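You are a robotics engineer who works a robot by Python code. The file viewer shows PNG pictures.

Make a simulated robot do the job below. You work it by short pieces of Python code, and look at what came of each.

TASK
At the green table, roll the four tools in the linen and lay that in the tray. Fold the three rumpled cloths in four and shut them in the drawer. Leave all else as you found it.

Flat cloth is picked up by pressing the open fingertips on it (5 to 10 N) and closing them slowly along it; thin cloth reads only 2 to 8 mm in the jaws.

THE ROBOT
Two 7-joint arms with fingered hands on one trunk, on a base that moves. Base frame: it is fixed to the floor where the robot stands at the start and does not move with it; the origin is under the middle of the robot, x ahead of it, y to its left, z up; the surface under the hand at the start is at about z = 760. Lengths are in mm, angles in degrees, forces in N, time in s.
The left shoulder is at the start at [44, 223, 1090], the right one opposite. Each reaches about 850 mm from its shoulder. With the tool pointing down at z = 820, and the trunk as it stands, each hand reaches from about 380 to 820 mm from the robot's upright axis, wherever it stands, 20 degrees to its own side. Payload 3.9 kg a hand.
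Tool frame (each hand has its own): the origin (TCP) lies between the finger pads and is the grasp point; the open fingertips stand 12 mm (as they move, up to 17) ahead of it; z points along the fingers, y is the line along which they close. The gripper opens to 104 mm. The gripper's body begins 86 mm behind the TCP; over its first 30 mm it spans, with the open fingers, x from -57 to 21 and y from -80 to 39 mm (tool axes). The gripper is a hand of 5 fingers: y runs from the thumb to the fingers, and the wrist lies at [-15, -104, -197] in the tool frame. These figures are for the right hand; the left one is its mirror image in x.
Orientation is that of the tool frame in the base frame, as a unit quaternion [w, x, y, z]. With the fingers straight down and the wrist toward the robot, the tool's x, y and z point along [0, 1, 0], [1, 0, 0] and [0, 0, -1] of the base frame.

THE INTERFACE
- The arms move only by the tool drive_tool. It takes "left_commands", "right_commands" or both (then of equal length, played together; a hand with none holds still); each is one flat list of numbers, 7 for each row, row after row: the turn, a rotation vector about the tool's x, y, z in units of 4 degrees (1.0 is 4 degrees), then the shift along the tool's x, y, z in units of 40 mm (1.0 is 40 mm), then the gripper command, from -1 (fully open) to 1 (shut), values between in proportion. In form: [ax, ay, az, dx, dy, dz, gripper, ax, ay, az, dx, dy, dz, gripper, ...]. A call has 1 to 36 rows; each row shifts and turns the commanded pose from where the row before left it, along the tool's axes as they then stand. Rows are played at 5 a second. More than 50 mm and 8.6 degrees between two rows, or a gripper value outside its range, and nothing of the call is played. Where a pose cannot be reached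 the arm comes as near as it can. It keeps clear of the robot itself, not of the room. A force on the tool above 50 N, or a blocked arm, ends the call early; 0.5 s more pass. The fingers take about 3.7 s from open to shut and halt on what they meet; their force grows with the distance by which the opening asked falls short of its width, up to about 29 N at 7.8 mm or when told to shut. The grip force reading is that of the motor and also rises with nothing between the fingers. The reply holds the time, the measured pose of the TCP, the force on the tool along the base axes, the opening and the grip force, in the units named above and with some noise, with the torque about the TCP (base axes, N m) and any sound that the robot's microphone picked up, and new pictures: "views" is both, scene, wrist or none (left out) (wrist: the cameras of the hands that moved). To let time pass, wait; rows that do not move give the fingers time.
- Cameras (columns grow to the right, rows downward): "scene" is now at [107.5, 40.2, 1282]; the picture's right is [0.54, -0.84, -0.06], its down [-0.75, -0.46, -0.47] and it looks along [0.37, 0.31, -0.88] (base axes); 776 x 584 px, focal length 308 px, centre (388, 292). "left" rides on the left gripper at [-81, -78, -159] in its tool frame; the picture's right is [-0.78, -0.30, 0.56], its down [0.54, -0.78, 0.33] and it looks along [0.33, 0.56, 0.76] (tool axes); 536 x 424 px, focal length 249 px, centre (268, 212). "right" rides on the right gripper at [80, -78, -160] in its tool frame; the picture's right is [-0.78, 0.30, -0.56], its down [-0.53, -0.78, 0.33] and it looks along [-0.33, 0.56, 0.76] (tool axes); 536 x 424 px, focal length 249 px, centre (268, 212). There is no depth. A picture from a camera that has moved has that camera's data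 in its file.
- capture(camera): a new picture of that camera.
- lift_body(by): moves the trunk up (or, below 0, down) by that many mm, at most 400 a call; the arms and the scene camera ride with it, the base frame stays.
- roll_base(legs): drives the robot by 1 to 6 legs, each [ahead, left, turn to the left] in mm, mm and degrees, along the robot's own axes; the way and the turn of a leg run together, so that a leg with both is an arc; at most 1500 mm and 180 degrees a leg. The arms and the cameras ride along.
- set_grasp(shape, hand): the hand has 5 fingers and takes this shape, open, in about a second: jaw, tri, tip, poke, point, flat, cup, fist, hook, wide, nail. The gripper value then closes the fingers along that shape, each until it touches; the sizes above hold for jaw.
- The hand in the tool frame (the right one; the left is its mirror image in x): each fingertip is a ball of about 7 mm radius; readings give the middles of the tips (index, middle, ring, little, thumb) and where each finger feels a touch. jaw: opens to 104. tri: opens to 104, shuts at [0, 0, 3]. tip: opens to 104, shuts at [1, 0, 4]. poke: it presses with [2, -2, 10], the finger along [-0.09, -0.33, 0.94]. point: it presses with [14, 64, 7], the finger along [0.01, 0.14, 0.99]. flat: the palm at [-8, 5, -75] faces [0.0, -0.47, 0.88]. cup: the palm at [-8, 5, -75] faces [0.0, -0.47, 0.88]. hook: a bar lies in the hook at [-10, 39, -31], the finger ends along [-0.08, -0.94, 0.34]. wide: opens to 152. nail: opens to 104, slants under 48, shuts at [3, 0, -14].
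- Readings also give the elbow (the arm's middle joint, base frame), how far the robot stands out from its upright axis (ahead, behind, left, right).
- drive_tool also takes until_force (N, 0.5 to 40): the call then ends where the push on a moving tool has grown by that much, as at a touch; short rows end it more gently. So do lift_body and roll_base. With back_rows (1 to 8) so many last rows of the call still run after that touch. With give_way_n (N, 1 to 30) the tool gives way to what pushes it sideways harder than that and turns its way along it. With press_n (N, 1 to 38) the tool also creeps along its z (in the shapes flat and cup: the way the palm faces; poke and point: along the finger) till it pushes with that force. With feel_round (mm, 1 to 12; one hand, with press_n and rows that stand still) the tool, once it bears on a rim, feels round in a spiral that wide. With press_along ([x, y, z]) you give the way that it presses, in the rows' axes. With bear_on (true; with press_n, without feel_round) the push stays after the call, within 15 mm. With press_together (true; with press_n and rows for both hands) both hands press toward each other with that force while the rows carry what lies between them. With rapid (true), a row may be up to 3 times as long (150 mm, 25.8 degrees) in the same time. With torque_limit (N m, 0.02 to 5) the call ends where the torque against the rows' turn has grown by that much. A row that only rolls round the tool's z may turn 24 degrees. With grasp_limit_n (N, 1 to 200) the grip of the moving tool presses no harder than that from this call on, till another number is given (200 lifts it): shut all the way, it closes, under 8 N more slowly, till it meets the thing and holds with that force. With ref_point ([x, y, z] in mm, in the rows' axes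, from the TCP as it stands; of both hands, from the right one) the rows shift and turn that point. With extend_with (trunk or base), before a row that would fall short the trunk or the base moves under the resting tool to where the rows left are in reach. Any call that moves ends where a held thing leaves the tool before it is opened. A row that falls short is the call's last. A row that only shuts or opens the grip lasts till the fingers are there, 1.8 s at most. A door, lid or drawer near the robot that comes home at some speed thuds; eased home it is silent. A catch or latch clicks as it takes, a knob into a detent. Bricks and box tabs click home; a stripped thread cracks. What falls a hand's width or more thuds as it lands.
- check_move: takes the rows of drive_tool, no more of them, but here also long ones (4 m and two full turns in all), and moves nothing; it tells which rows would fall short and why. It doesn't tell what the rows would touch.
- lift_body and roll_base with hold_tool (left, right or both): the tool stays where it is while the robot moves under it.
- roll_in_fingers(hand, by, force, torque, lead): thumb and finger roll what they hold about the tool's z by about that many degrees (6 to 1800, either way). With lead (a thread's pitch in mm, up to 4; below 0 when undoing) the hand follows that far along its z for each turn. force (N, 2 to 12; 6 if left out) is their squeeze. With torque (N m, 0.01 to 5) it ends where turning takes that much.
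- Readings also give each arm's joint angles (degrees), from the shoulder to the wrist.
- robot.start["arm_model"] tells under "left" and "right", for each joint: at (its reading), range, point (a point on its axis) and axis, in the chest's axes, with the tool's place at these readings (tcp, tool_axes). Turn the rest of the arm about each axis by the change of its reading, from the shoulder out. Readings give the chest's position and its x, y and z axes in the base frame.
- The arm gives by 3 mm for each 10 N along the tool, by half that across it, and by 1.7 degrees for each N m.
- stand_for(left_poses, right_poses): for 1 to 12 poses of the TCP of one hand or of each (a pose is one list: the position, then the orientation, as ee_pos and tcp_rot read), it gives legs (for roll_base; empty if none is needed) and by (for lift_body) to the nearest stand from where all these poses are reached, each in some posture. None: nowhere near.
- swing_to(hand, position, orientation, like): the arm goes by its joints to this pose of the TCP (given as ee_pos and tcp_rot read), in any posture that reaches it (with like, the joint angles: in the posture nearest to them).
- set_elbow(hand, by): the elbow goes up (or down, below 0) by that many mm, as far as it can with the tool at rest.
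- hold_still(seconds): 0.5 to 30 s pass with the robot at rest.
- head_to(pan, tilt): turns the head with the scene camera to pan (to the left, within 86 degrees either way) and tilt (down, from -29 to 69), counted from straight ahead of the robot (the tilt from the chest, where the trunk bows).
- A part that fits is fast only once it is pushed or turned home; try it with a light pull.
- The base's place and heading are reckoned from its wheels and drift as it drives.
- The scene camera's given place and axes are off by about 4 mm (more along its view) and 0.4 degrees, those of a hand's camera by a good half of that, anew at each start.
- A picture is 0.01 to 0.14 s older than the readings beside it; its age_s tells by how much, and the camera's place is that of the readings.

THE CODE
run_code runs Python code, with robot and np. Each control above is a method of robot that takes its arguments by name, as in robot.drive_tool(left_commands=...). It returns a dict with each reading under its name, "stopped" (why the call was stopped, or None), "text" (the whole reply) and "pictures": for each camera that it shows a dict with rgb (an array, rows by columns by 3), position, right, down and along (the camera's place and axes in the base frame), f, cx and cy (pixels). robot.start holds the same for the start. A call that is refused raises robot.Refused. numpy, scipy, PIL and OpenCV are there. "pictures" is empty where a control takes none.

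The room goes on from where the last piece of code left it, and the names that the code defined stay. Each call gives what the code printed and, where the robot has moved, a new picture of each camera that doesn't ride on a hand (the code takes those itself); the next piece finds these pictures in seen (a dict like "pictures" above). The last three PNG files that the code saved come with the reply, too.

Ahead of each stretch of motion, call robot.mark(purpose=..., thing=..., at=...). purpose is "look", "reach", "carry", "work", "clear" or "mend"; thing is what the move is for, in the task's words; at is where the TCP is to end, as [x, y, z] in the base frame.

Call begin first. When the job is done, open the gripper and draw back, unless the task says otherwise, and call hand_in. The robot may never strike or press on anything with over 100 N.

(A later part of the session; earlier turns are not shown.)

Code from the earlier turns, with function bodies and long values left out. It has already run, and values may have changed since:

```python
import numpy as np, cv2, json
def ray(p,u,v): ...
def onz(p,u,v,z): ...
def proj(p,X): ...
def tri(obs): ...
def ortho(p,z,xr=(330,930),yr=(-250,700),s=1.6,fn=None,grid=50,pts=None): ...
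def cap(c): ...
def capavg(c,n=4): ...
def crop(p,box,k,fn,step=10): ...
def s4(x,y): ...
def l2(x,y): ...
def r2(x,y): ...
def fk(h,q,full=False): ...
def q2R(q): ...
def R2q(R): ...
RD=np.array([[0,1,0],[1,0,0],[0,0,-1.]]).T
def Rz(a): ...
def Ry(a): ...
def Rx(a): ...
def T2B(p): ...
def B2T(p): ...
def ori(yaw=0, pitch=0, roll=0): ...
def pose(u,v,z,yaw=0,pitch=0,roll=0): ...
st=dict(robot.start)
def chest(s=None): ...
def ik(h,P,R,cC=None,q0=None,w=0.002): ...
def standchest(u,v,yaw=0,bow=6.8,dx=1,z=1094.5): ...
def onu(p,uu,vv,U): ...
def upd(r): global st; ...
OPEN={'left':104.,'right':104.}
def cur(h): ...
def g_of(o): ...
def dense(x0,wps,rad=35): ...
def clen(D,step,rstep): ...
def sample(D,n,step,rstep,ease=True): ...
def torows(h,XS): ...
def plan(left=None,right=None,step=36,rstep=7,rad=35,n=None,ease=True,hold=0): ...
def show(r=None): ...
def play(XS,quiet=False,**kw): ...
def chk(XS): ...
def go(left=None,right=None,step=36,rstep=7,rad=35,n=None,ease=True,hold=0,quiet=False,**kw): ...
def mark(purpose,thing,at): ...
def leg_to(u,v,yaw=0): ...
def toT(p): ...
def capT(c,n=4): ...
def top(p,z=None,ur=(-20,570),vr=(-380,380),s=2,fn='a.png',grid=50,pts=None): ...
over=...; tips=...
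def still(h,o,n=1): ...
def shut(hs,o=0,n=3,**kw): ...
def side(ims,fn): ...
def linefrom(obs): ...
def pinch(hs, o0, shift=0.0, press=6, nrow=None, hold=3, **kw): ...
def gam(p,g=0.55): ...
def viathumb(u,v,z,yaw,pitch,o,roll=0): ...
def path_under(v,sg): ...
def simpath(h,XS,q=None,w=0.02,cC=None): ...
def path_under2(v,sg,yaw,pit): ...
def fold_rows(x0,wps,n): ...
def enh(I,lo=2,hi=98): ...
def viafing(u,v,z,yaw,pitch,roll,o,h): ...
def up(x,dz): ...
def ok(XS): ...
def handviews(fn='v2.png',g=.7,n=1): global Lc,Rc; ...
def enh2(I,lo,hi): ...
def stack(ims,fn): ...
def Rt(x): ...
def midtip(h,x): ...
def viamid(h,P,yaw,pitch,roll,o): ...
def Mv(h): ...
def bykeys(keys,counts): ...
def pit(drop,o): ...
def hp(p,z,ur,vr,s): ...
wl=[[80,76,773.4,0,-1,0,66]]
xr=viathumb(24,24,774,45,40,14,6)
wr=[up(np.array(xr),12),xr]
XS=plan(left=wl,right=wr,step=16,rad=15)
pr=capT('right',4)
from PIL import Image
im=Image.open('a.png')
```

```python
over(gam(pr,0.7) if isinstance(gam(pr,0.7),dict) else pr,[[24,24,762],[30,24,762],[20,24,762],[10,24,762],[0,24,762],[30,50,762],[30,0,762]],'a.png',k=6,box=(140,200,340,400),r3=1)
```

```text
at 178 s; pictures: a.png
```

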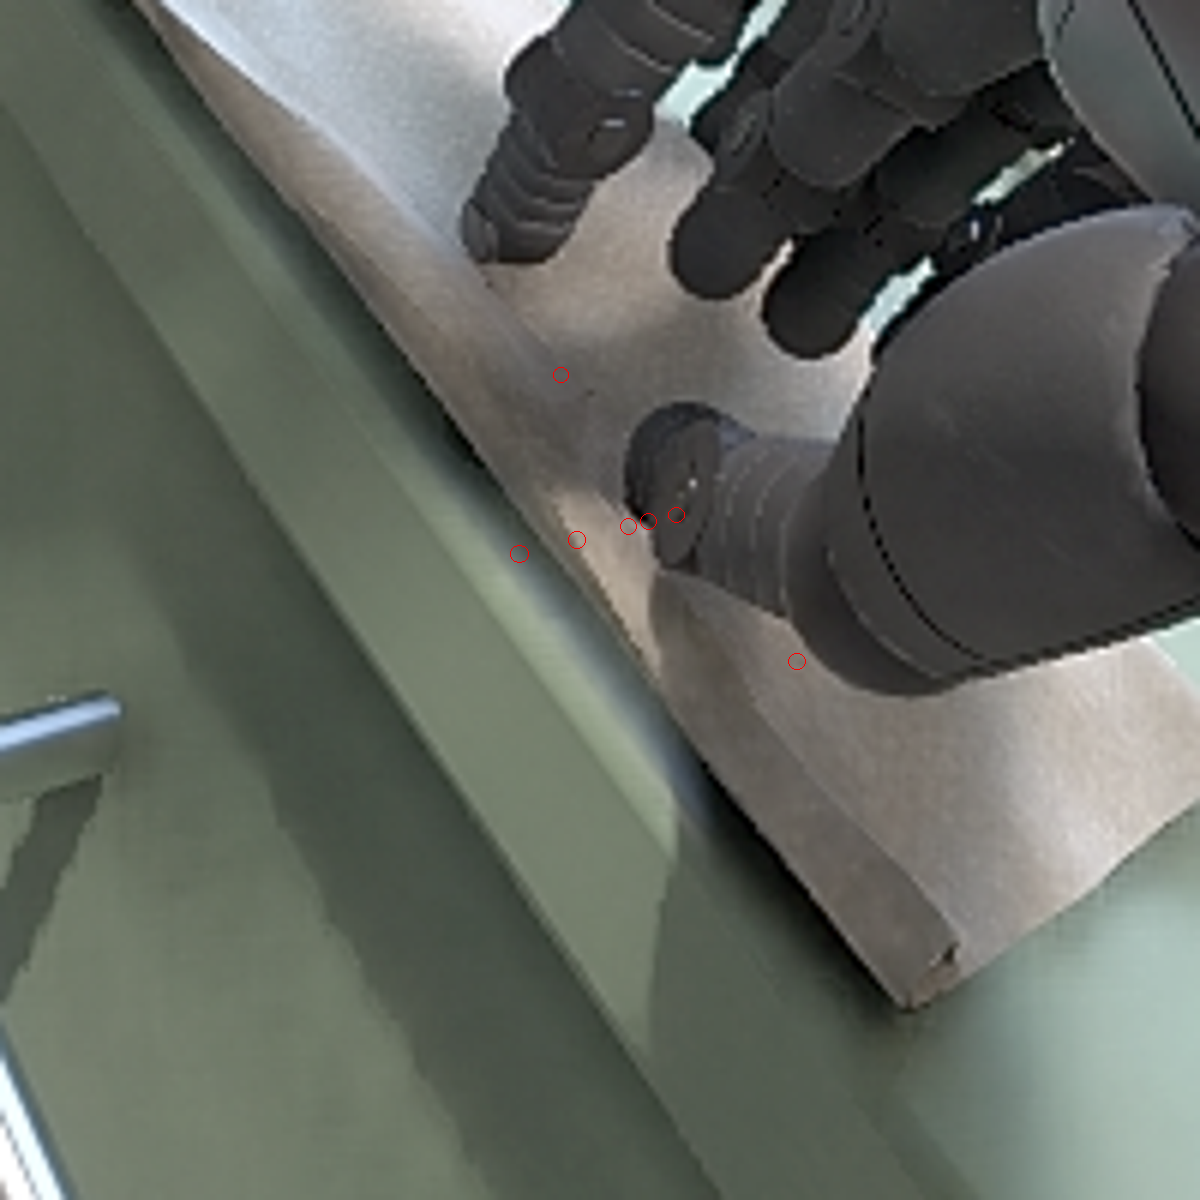

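```python
xr=viathumb(18,24,771.5,45,40,14,6)
mark('work','linen',xr[:3])
x1=viathumb(17.5,24,775,45,40,14,6)
XS={'right':np.array([x1,xr])}
R=Rz(45)@Ry(-40)@Rx(6)@RD
dn=[float(a) for a in R.T@np.array([0,0,-1.])]
r=play(XS)
r=robot.drive_tool(right_commands=still('right',14,3),press_n=2,press_along=dn,bear_on=True); upd(r); show(r)
print(tips('right').round(1))
mark('reach','linen with the four tools',cur('left')[:3])
rows=[]
for o in (60,54,48,43,38,33): rows+=still('left',o)
r=robot.drive_tool(left_commands=rows,grasp_limit_n=12); upd(r); OPEN['left']=33; show(r)
print(tips('left').round(1))
handviews('h.png')
```

```text
L [ 79.9  76.3 773.1   0.1  -1.    0.4] w 66.7 gf 0.1 F [-0.3, 0.1, 0.4] q [ 55  20 -65 112  19 -98  68]
R [ 24.3  30.6 783.6  45.2  40.1   5.7] w 13.5 gf 0.1 F [0.3, 0.6, -0.3] q [  21   43  -49  124 -164   20 -153]
t 179.0 stopped: None
  | right joints allow a turn about the tool's z of: [30.0, -80.0]
L [ 79.5  76.6 773.1   0.1  -1.    0.4] w 66.7 gf 0.0 F [-0.2, 0.2, 0.2] q [ 55  21 -65 112  19 -98  68]
R [ 24.5  30.7 780.7  45.2  40.1   5.7] w 14.0 gf 0.0 F [0.1, 0.1, 0.6] q [  20   43  -50  123 -164   20 -153]
t 180.2 stopped: None
  | right joints allow a turn about the tool's z of: [30.0, -80.0]
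[[ 29.6  44.  786.3]
 [ 41.7  33.2 785.8]
 [ 53.1  20.7 788.6]
 [ 60.9   6.1 796.9]
 [ 17.9  24.4 769.1]]
L [ 79.9  76.6 774.9   0.1  -1.    0.2] w 39.4 gf 12.1 F [0.2, -0.2, 3.4] q [ 55  20 -65 112  20 -98  68]
R [ 24.9  30.2 780.7  45.2  40.1   5.7] w 16.2 gf 0.1 F [0.7, 0.9, 2.2] q [  21   43  -50  123 -164   20 -153]
t 182.1 stopped: None
  | left joints allow a turn about the tool's z of: [230.0, -100.0]
[[107.9  70.7 771.1]
 [107.8  88.9 770.6]
 [107.9 104.4 774.4]
 [102.7 119.4 787.1]
 [ 51.8  75.5 772.7]]
at 183 s; pictures: scene, h.png
```

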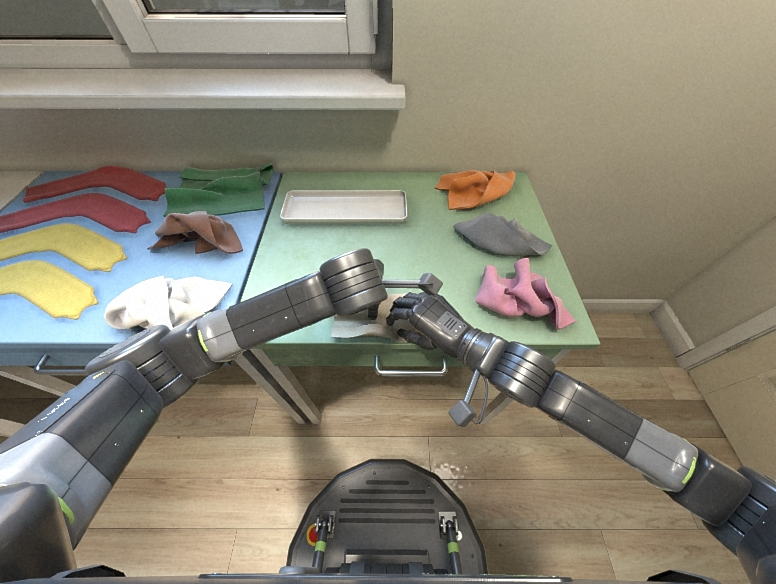

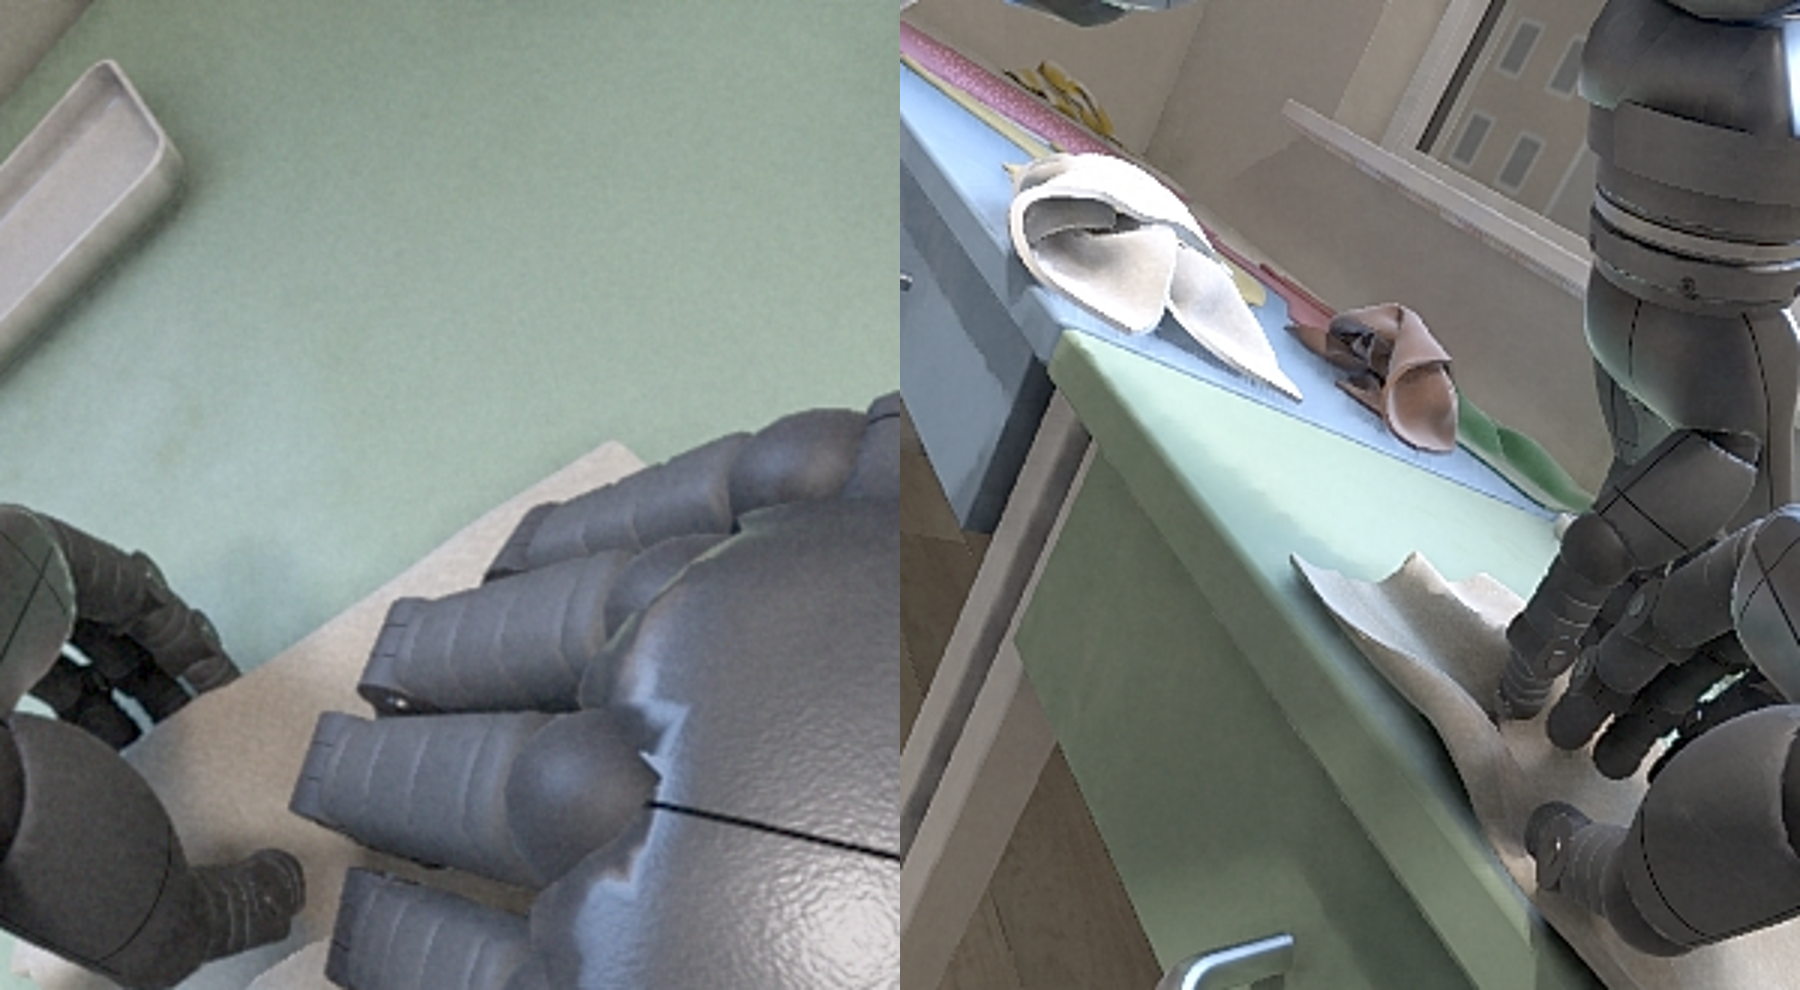

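```python
ps=capT('scene',6); pr=capT('right',4)
a=over(gam(ps,.8),[],None,7,(320,270,450,355)); b=over(gam(pr,.7),[],None,4,(140,150,380,400))
side([a,b],'a.png')
print(st.get('left_touch'), [k for k in st if 'left' in k])
print(r['text'])
```

```text
[[-6.7, 23.6, 3.5], [11.4, 22.3, 4.4], [28.2, 23.1, 1.8], None, [-0.8, -23.1, 6.1]] ['left_ee_pos', 'left_tcp_rot', 'left_contact_force', 'left_moment', 'left_grip_width', 'left_gripper_force', 'left_shape', 'left_fingertips', 'left_joint angles', 'left_elbow', 'trunk travel left (down, up)', "left joints allow a turn about the tool's z of", 'left_touch', 'stopped in row 4 (left hand)', 'left_mean force', 'stopped in row 8 (left hand)']
time_s: 182.1
left_ee_pos: [514.3, 304.5, 774.9]
left_tcp_rot: [-0.008, 0.789, 0.614, -0.004]
left_contact_force: [0.2, -0.2, 3.4]
left_mean force: [-0.1, -0.05, 1.64]
left_moment: [0.0, 0.01, 0.01]
left_grip_width: 39.4
left_gripper_force: 12.1
left_shape: jaw
left_fingertips: [[-5.9, 28.1, 3.3], [12.2, 28.0, 3.9], [27.8, 28.1, 0.1], [42.8, 22.7, -12.4], [-1.1, -28.0, 2.7]]
left_touch: [[-6.7, 23.6, 3.5], [11.4, 22.3, 4.4], [28.2, 23.1, 1.8], -, [-0.8, -23.1, 6.1]]
left_joint angles: [54.7, 20.5, -65.2, 112.5, 19.5, -98.4, 68.2]
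left_elbow: [410.0, 633.0, 885.0]
right_ee_pos: [449.6, 273.1, 780.7]
right_tcp_rot: [0.128, 0.448, 0.825, 0.321]
right_contact_force: [0.7, 0.9, 2.2]
right_mean force: [0.12, 0.48, 1.77]
right_still pressing with: 2
right_moment: [0.09, 0.0, 0.01]
right_grip_width: 16.2
right_gripper_force: 0.1
right_shape: jaw
right_fingertips: [[5.3, 13.6, 4.7], [-10.9, 13.9, 4.0], [-27.5, 15.1, -0.4], [-42.3, 16.7, -11.4], [-0.4, -14.8, 2.5]]
right_joint angles: [20.6, 43.2, -49.5, 123.3, -164.3, 19.7, -152.7]
right_elbow: [62.0, -59.0, 850.0]
left joints allow a turn about the tool's z of: [230.0, -100.0]
trunk travel left (down, up): [-210.0, 182.0]
robot x, y, heading: [58.2, 390.8, -14.2]
stands out: [530.0, 410.0, 390.0, 510.0]
chest position: [61.6, 390.0, 1093.3]
chest axes: [[0.9621, -0.2452, -0.1193], [0.247, 0.969, 0.0006], [0.1154, -0.03, 0.9929]]
head pan, tilt: [0.1, 47.9]
at 183 s; pictures: a.png
```

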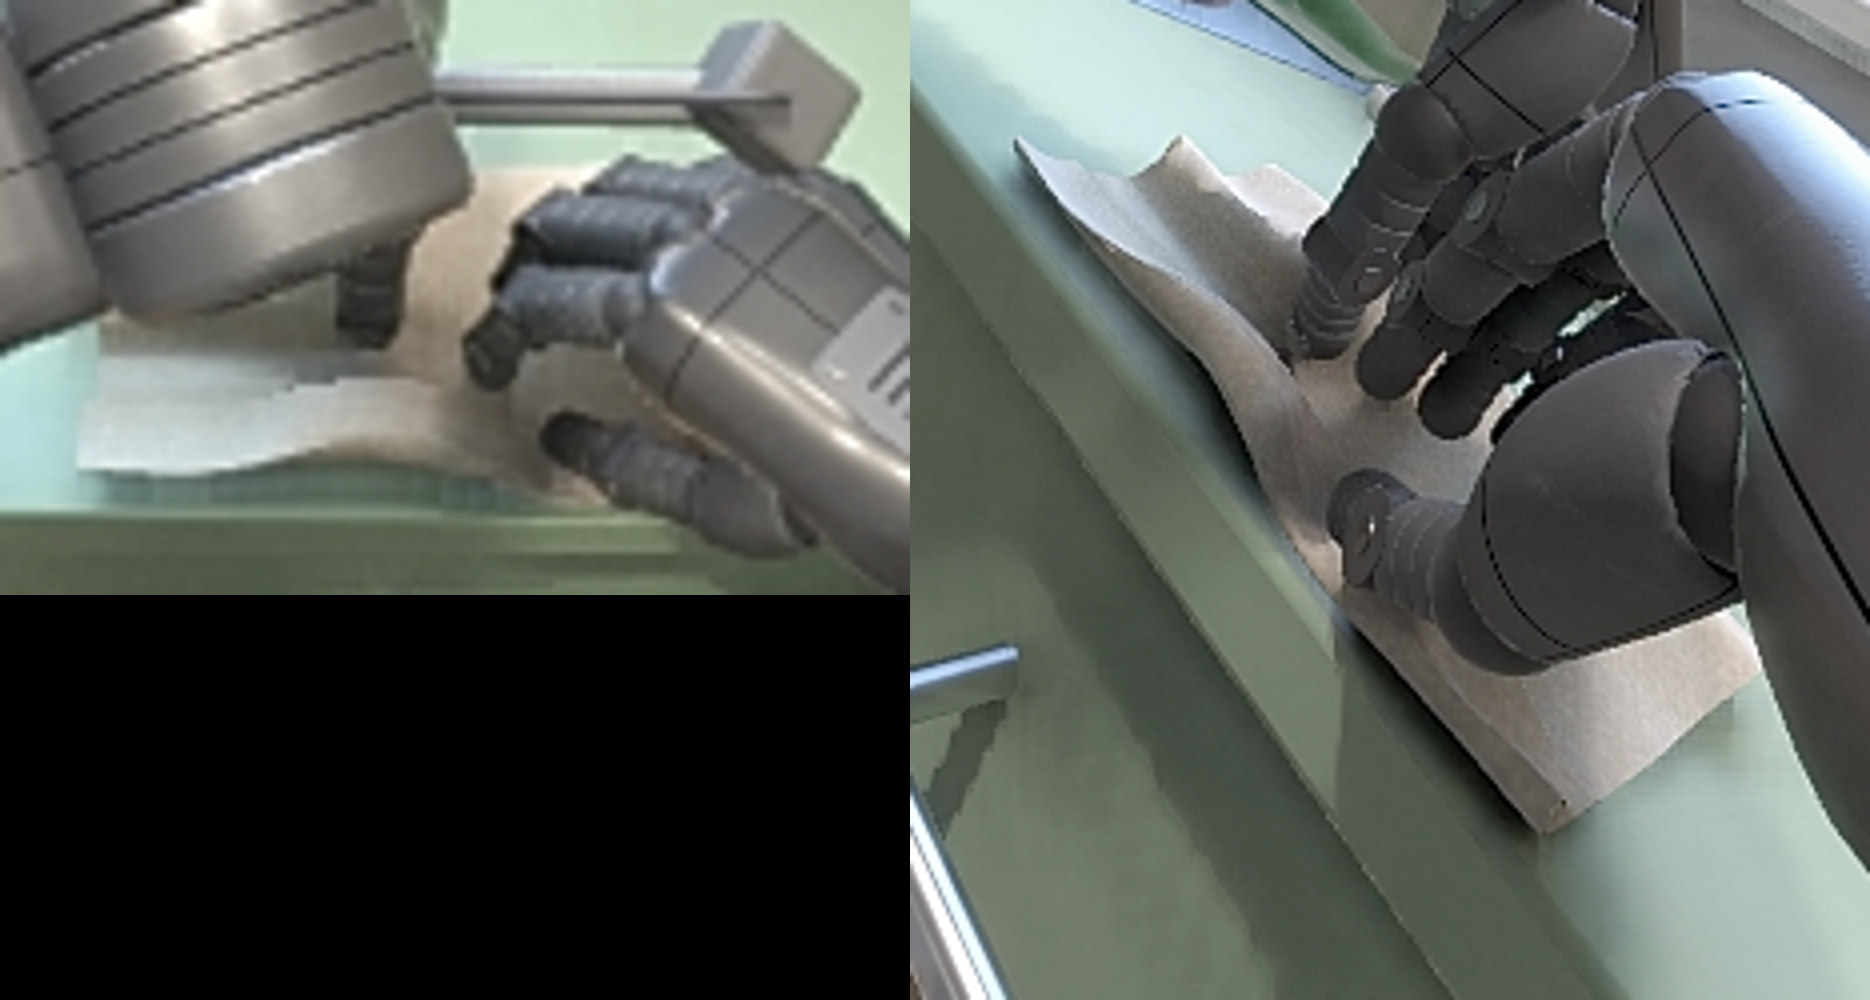

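```python
OPEN['left']=33
wl=[[126,77,775.5,0,-1,0,10]]
XS=plan(left=wl,step=11)
mark('carry','linen with the four tools',wl[0][:3])
r=play(XS,grasp_limit_n=12)
print(r.get('left_touch'),r.get('right_touch'),r.get('left_mean force'))
ps=capT('scene',6); pr=capT('right',4)
a=over(gam(ps,.8),[],None,7,(320,250,450,355)); b=over(gam(pr,.7),[],None,4,(140,150,380,400))
side([a,b],'a.png')
```

```text
L [124.1  76.  776.9   0.1  -1.2   0.2] w 37.5 gf 12.2 F [-3.1, 0.2, 4.7] q [ 58  19 -63 104  22 -94  64]
R [ 24.2  30.2 781.2  45.2  40.1   5.7] w 16.7 gf 0.1 F [1.5, 0.8, 1.7] q [  20   43  -50  123 -164   20 -153]
t 184.5 stopped: None
  | left joints allow a turn about the tool's z of: [210.0, -110.0]
[[-6.1, 19.6, 3.9], [11.6, 19.8, 3.3], [27.8, 21.4, 1.8], None, [-0.1, -23.7, 7.7]] None None
at 185 s; pictures: scene, a.png
```

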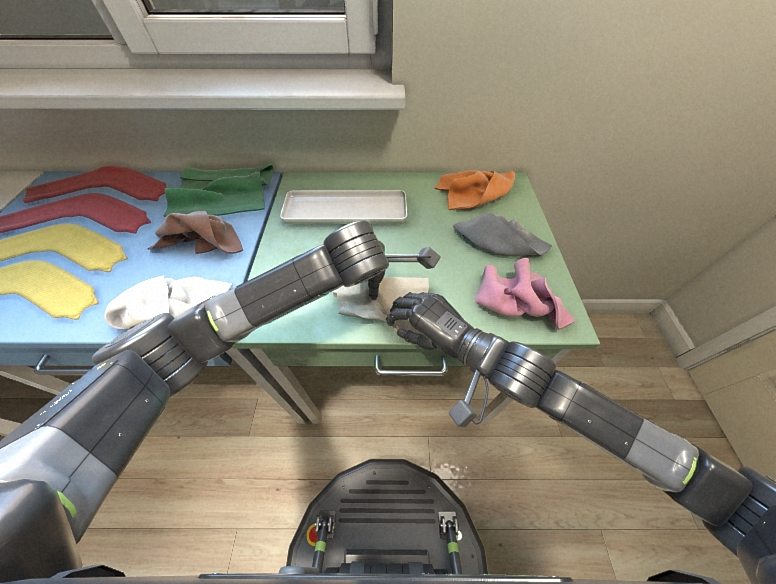

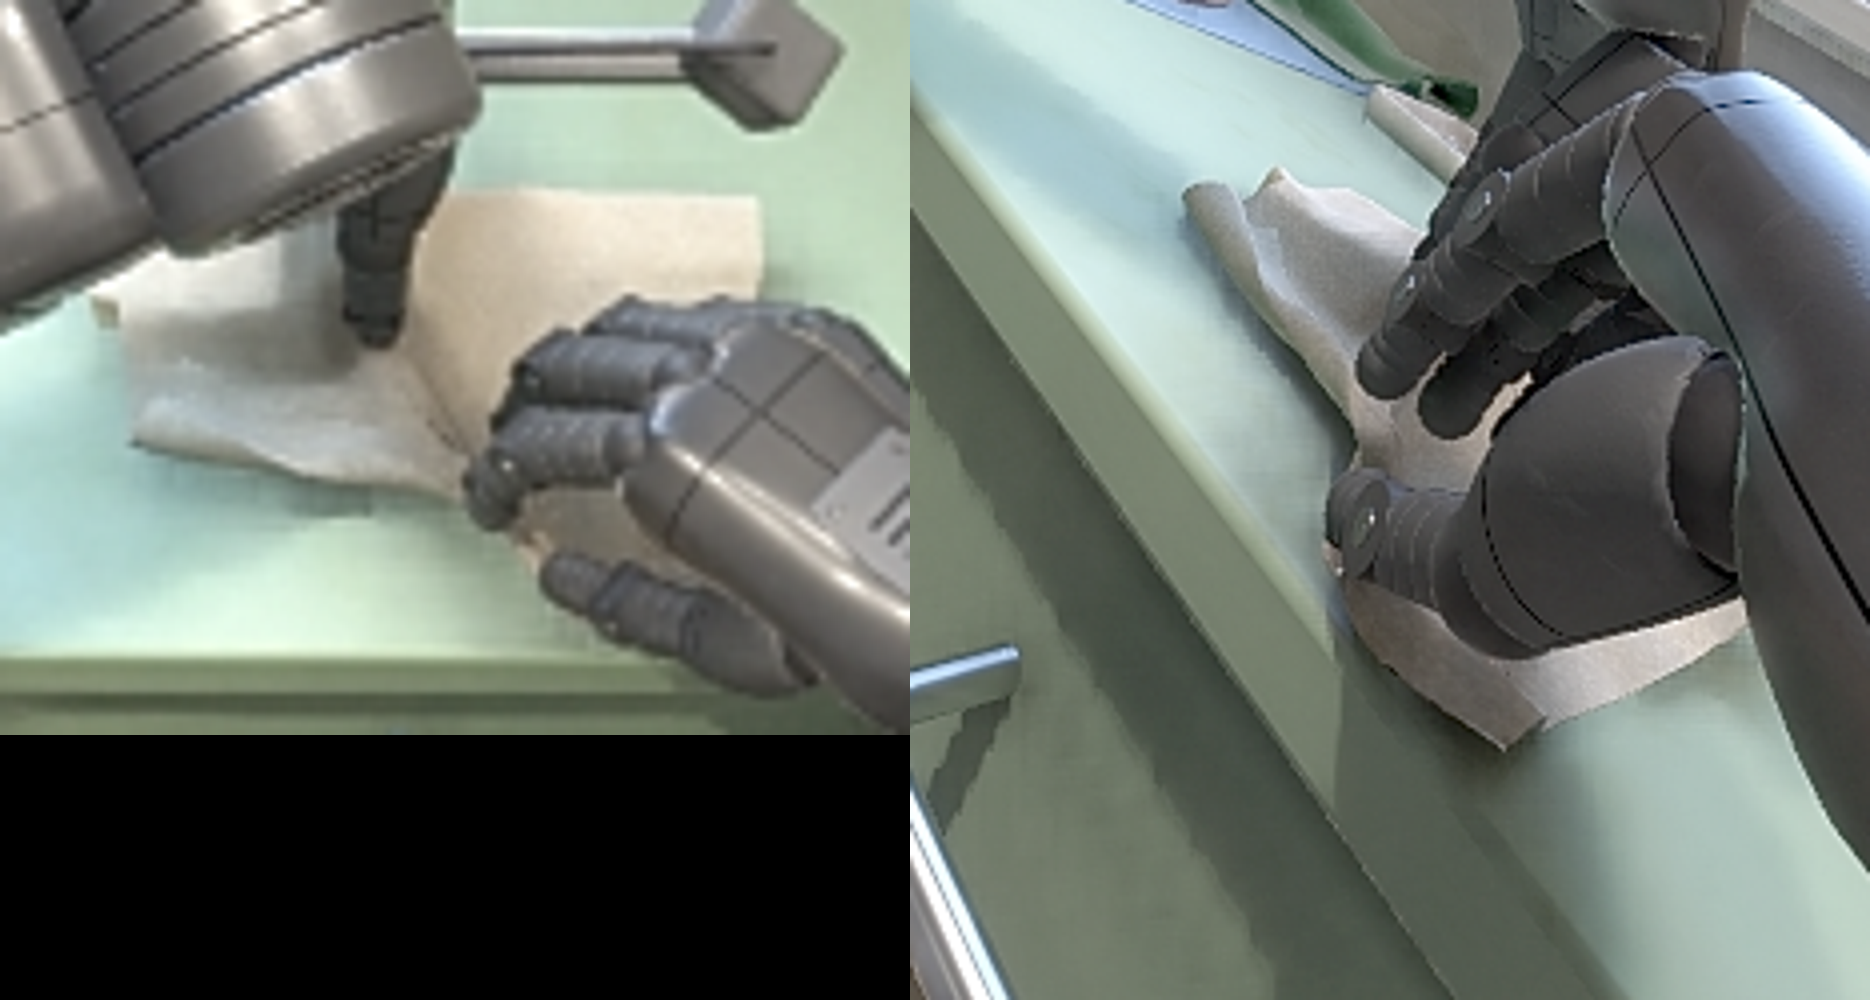

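```python
xl=cur('left'); xr=cur('right')
XR=plan(right=[[xr[0]-3,xr[1]-4,xr[2]+22,45,40,6,14],[0,-25,830,48,36,6,14]],n=9,rad=15)['right']
zs=[0,0,1.5,4,8,13,19,25,29]
XL=np.array([[xl[0]+0.5*z,xl[1],xl[2]+z,0,-1,0,0] for z in zs])
XS={'left':XL,'right':XR}
if ok(XS):
    mark('carry','linen with the four tools',XL[-1][:3])
    r=play(XS,grasp_limit_n=12)
    print(r.get('left_touch'),r.get('left_mean force'))
    ps=capT('scene',6); pr=capT('right',4); pl=capT('left',3)
    a=over(gam(ps,.8),[],None,7,(320,250,450,355)); b=over(gam(pr,.7),[],None,4,(120,110,360,360))
    side([a,b],'a.png')
    over(gam(pl,.7),[],'b.png',3,(150,80,536,424))
```

```text
L [139.9  76.9 803.2   0.1  -0.9  -0.2] w 11.9 gf 12.1 F [-0.4, -0.2, -0.5] q [ 61  18 -62 102  24 -94  62]
R [  1.1 -25.2 829.1  47.3  36.4   6.4] w 12.7 gf 0.1 F [0.1, 0.3, -0.7] q [  27   60  -50  134 -152   20 -150]
t 187.3 stopped: None
  | left joints allow a turn about the tool's z of: [180.0, -120.0] | right joints allow a turn about the tool's z of: [40.0, -10.0]
[[-6.0, 7.0, 1.7], None, None, None, None] None
at 188 s; pictures: scene, a.png, b.png
```

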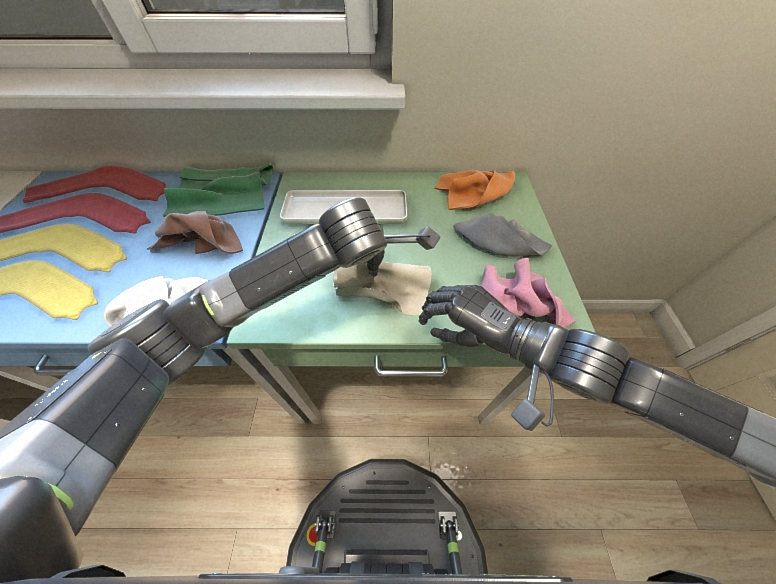

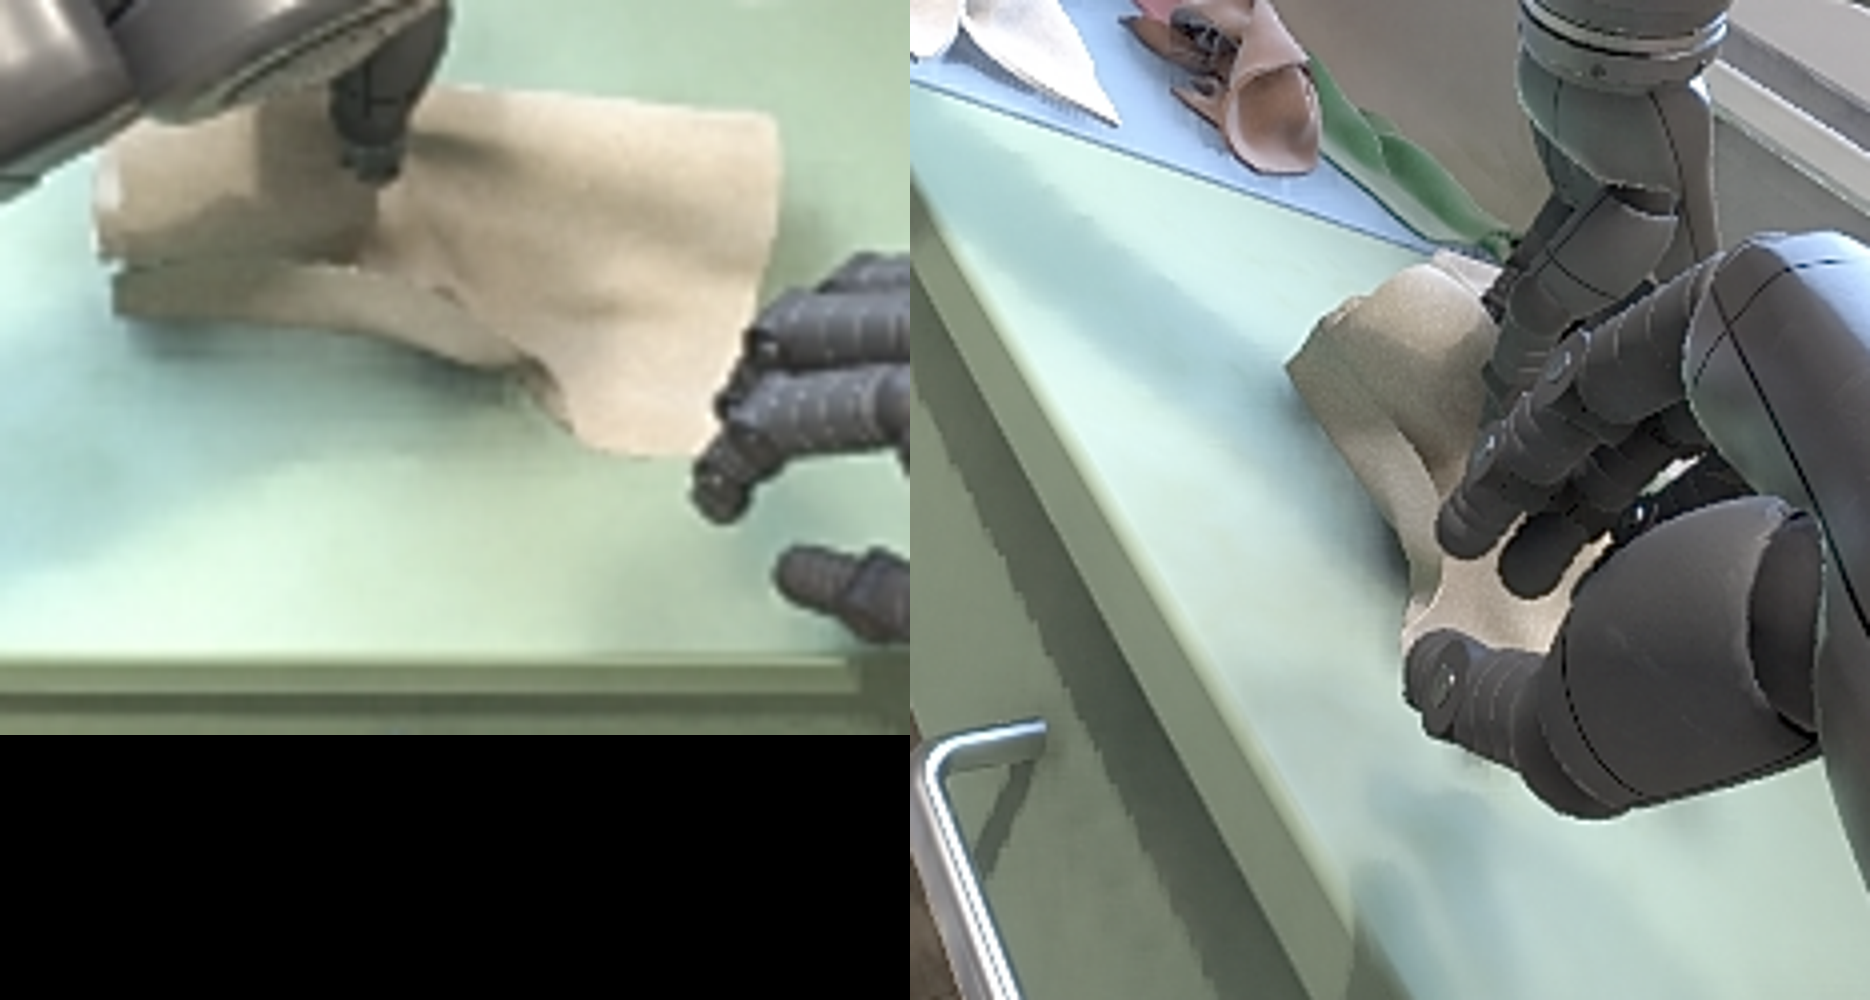

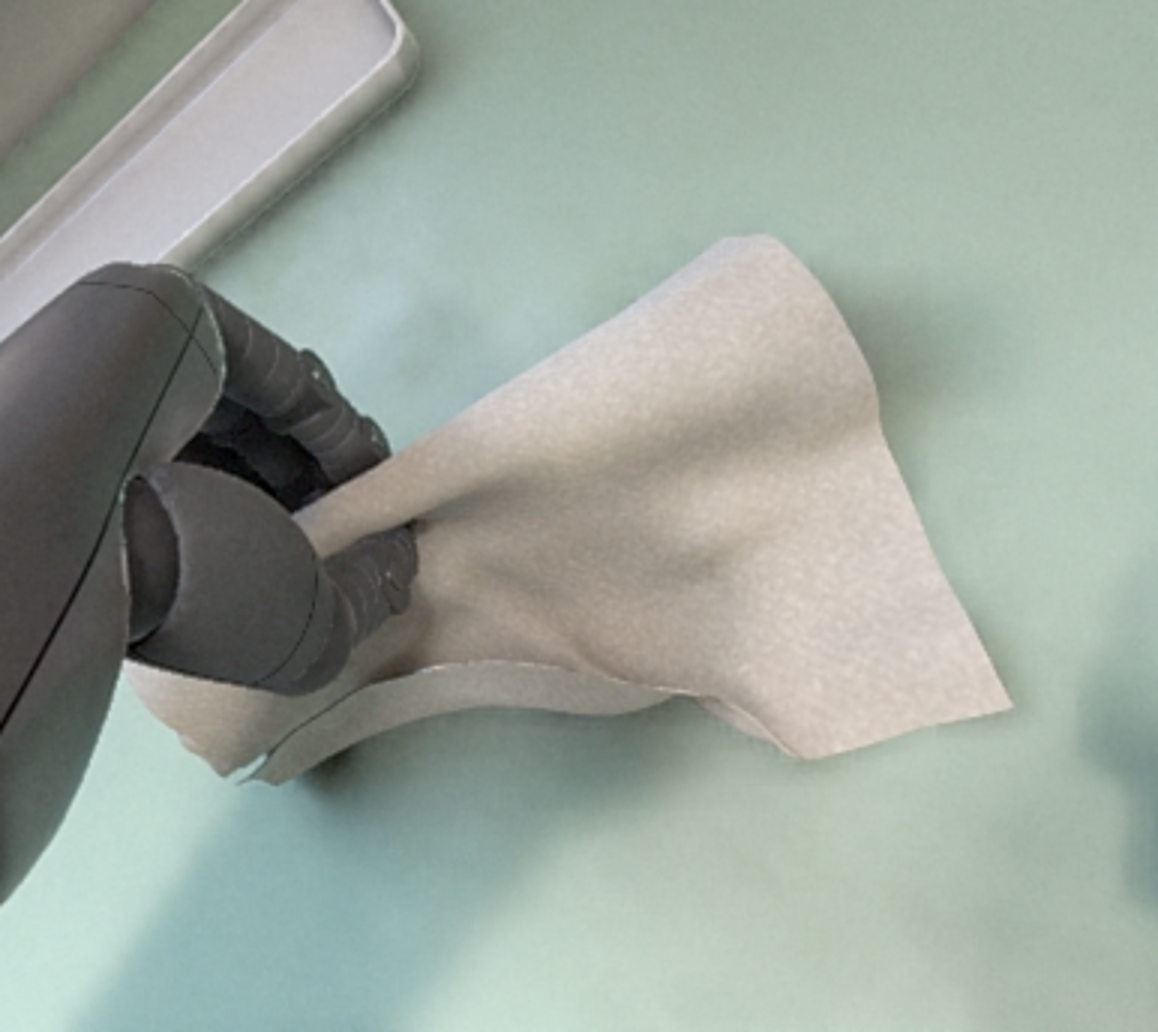

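```python
print(tips('left').round(1))
print('tail right corner',onz(pl,(487.3,315.7),761) if False else None)
crop(gam(ps,.8),(320,250,450,325),12,'a.png')
crop(gam(pr,.7),(190,150,300,290),8,'b.png')
r=robot.hold_still(seconds=0.5); upd(r); print(r['left_mean force'],r['left_moment'],r.get('left_touch'),r['left_grip_width'])
```

```text
[[150.9  70.9 800. ]
 [149.7  88.  799.6]
 [163.4 105.2 803.4]
 [151.  118.9 813.8]
 [135.2  75.3 803.4]]
tail right corner None
[-0.4, -0.24, -0.46] [0.01, -0.07, 0.02] [[-7.5, 7.1, -2.1], None, None, None, None] 8.4
at 189 s; pictures: scene, a.png, b.png
```

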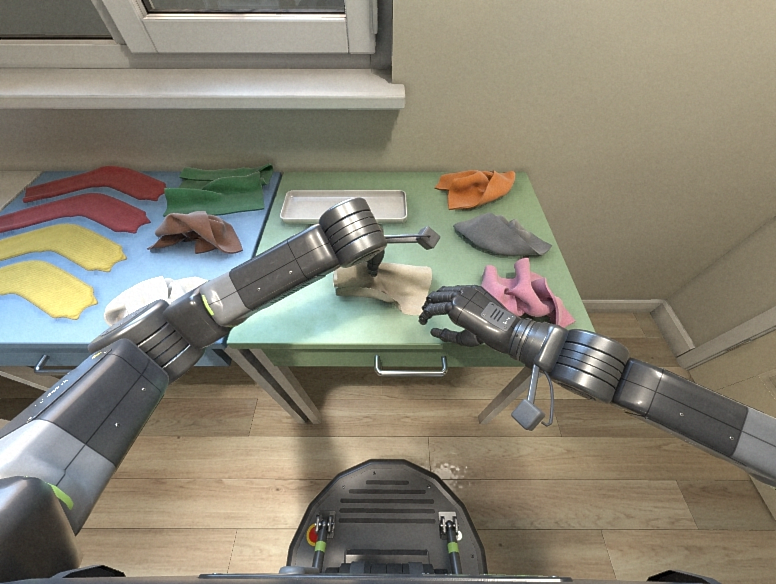

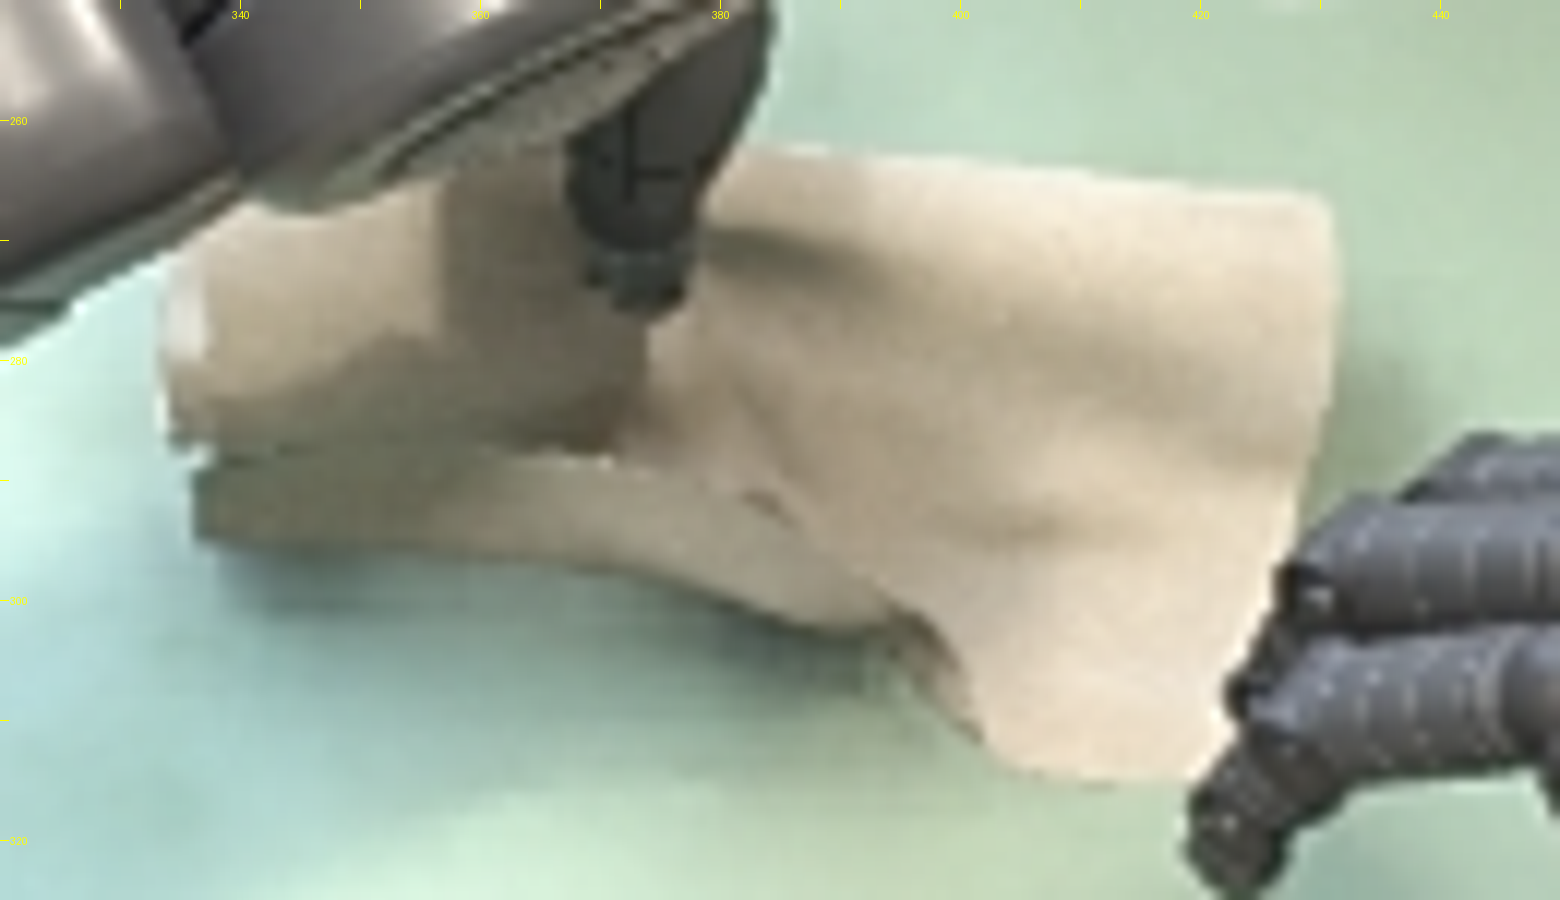

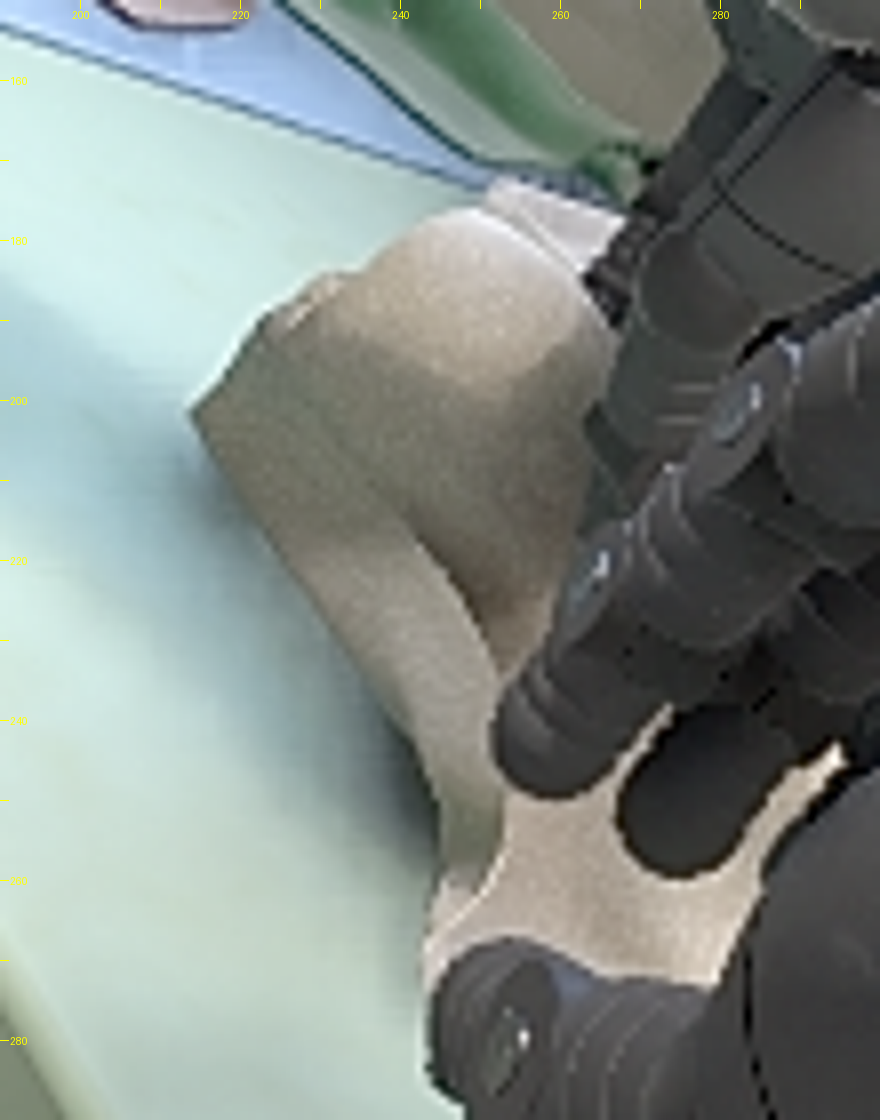

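```python
ps=capT('scene',6); pr=capT('right',4); pl=capT('left',4)
print(tips('left').round(1))
crop(gam(ps,.8),(320,250,450,325),12,'a.png')
crop(gam(pl,.7),(180,130,520,380),5,'b.png')
```

```text
[[149.4  71.4 799.6]
 [148.1  88.2 800.5]
 [160.2 105.4 803.6]
 [148.1 119.9 814.5]
 [134.   75.6 802.1]]
at 189 s; pictures: a.png, b.png
```

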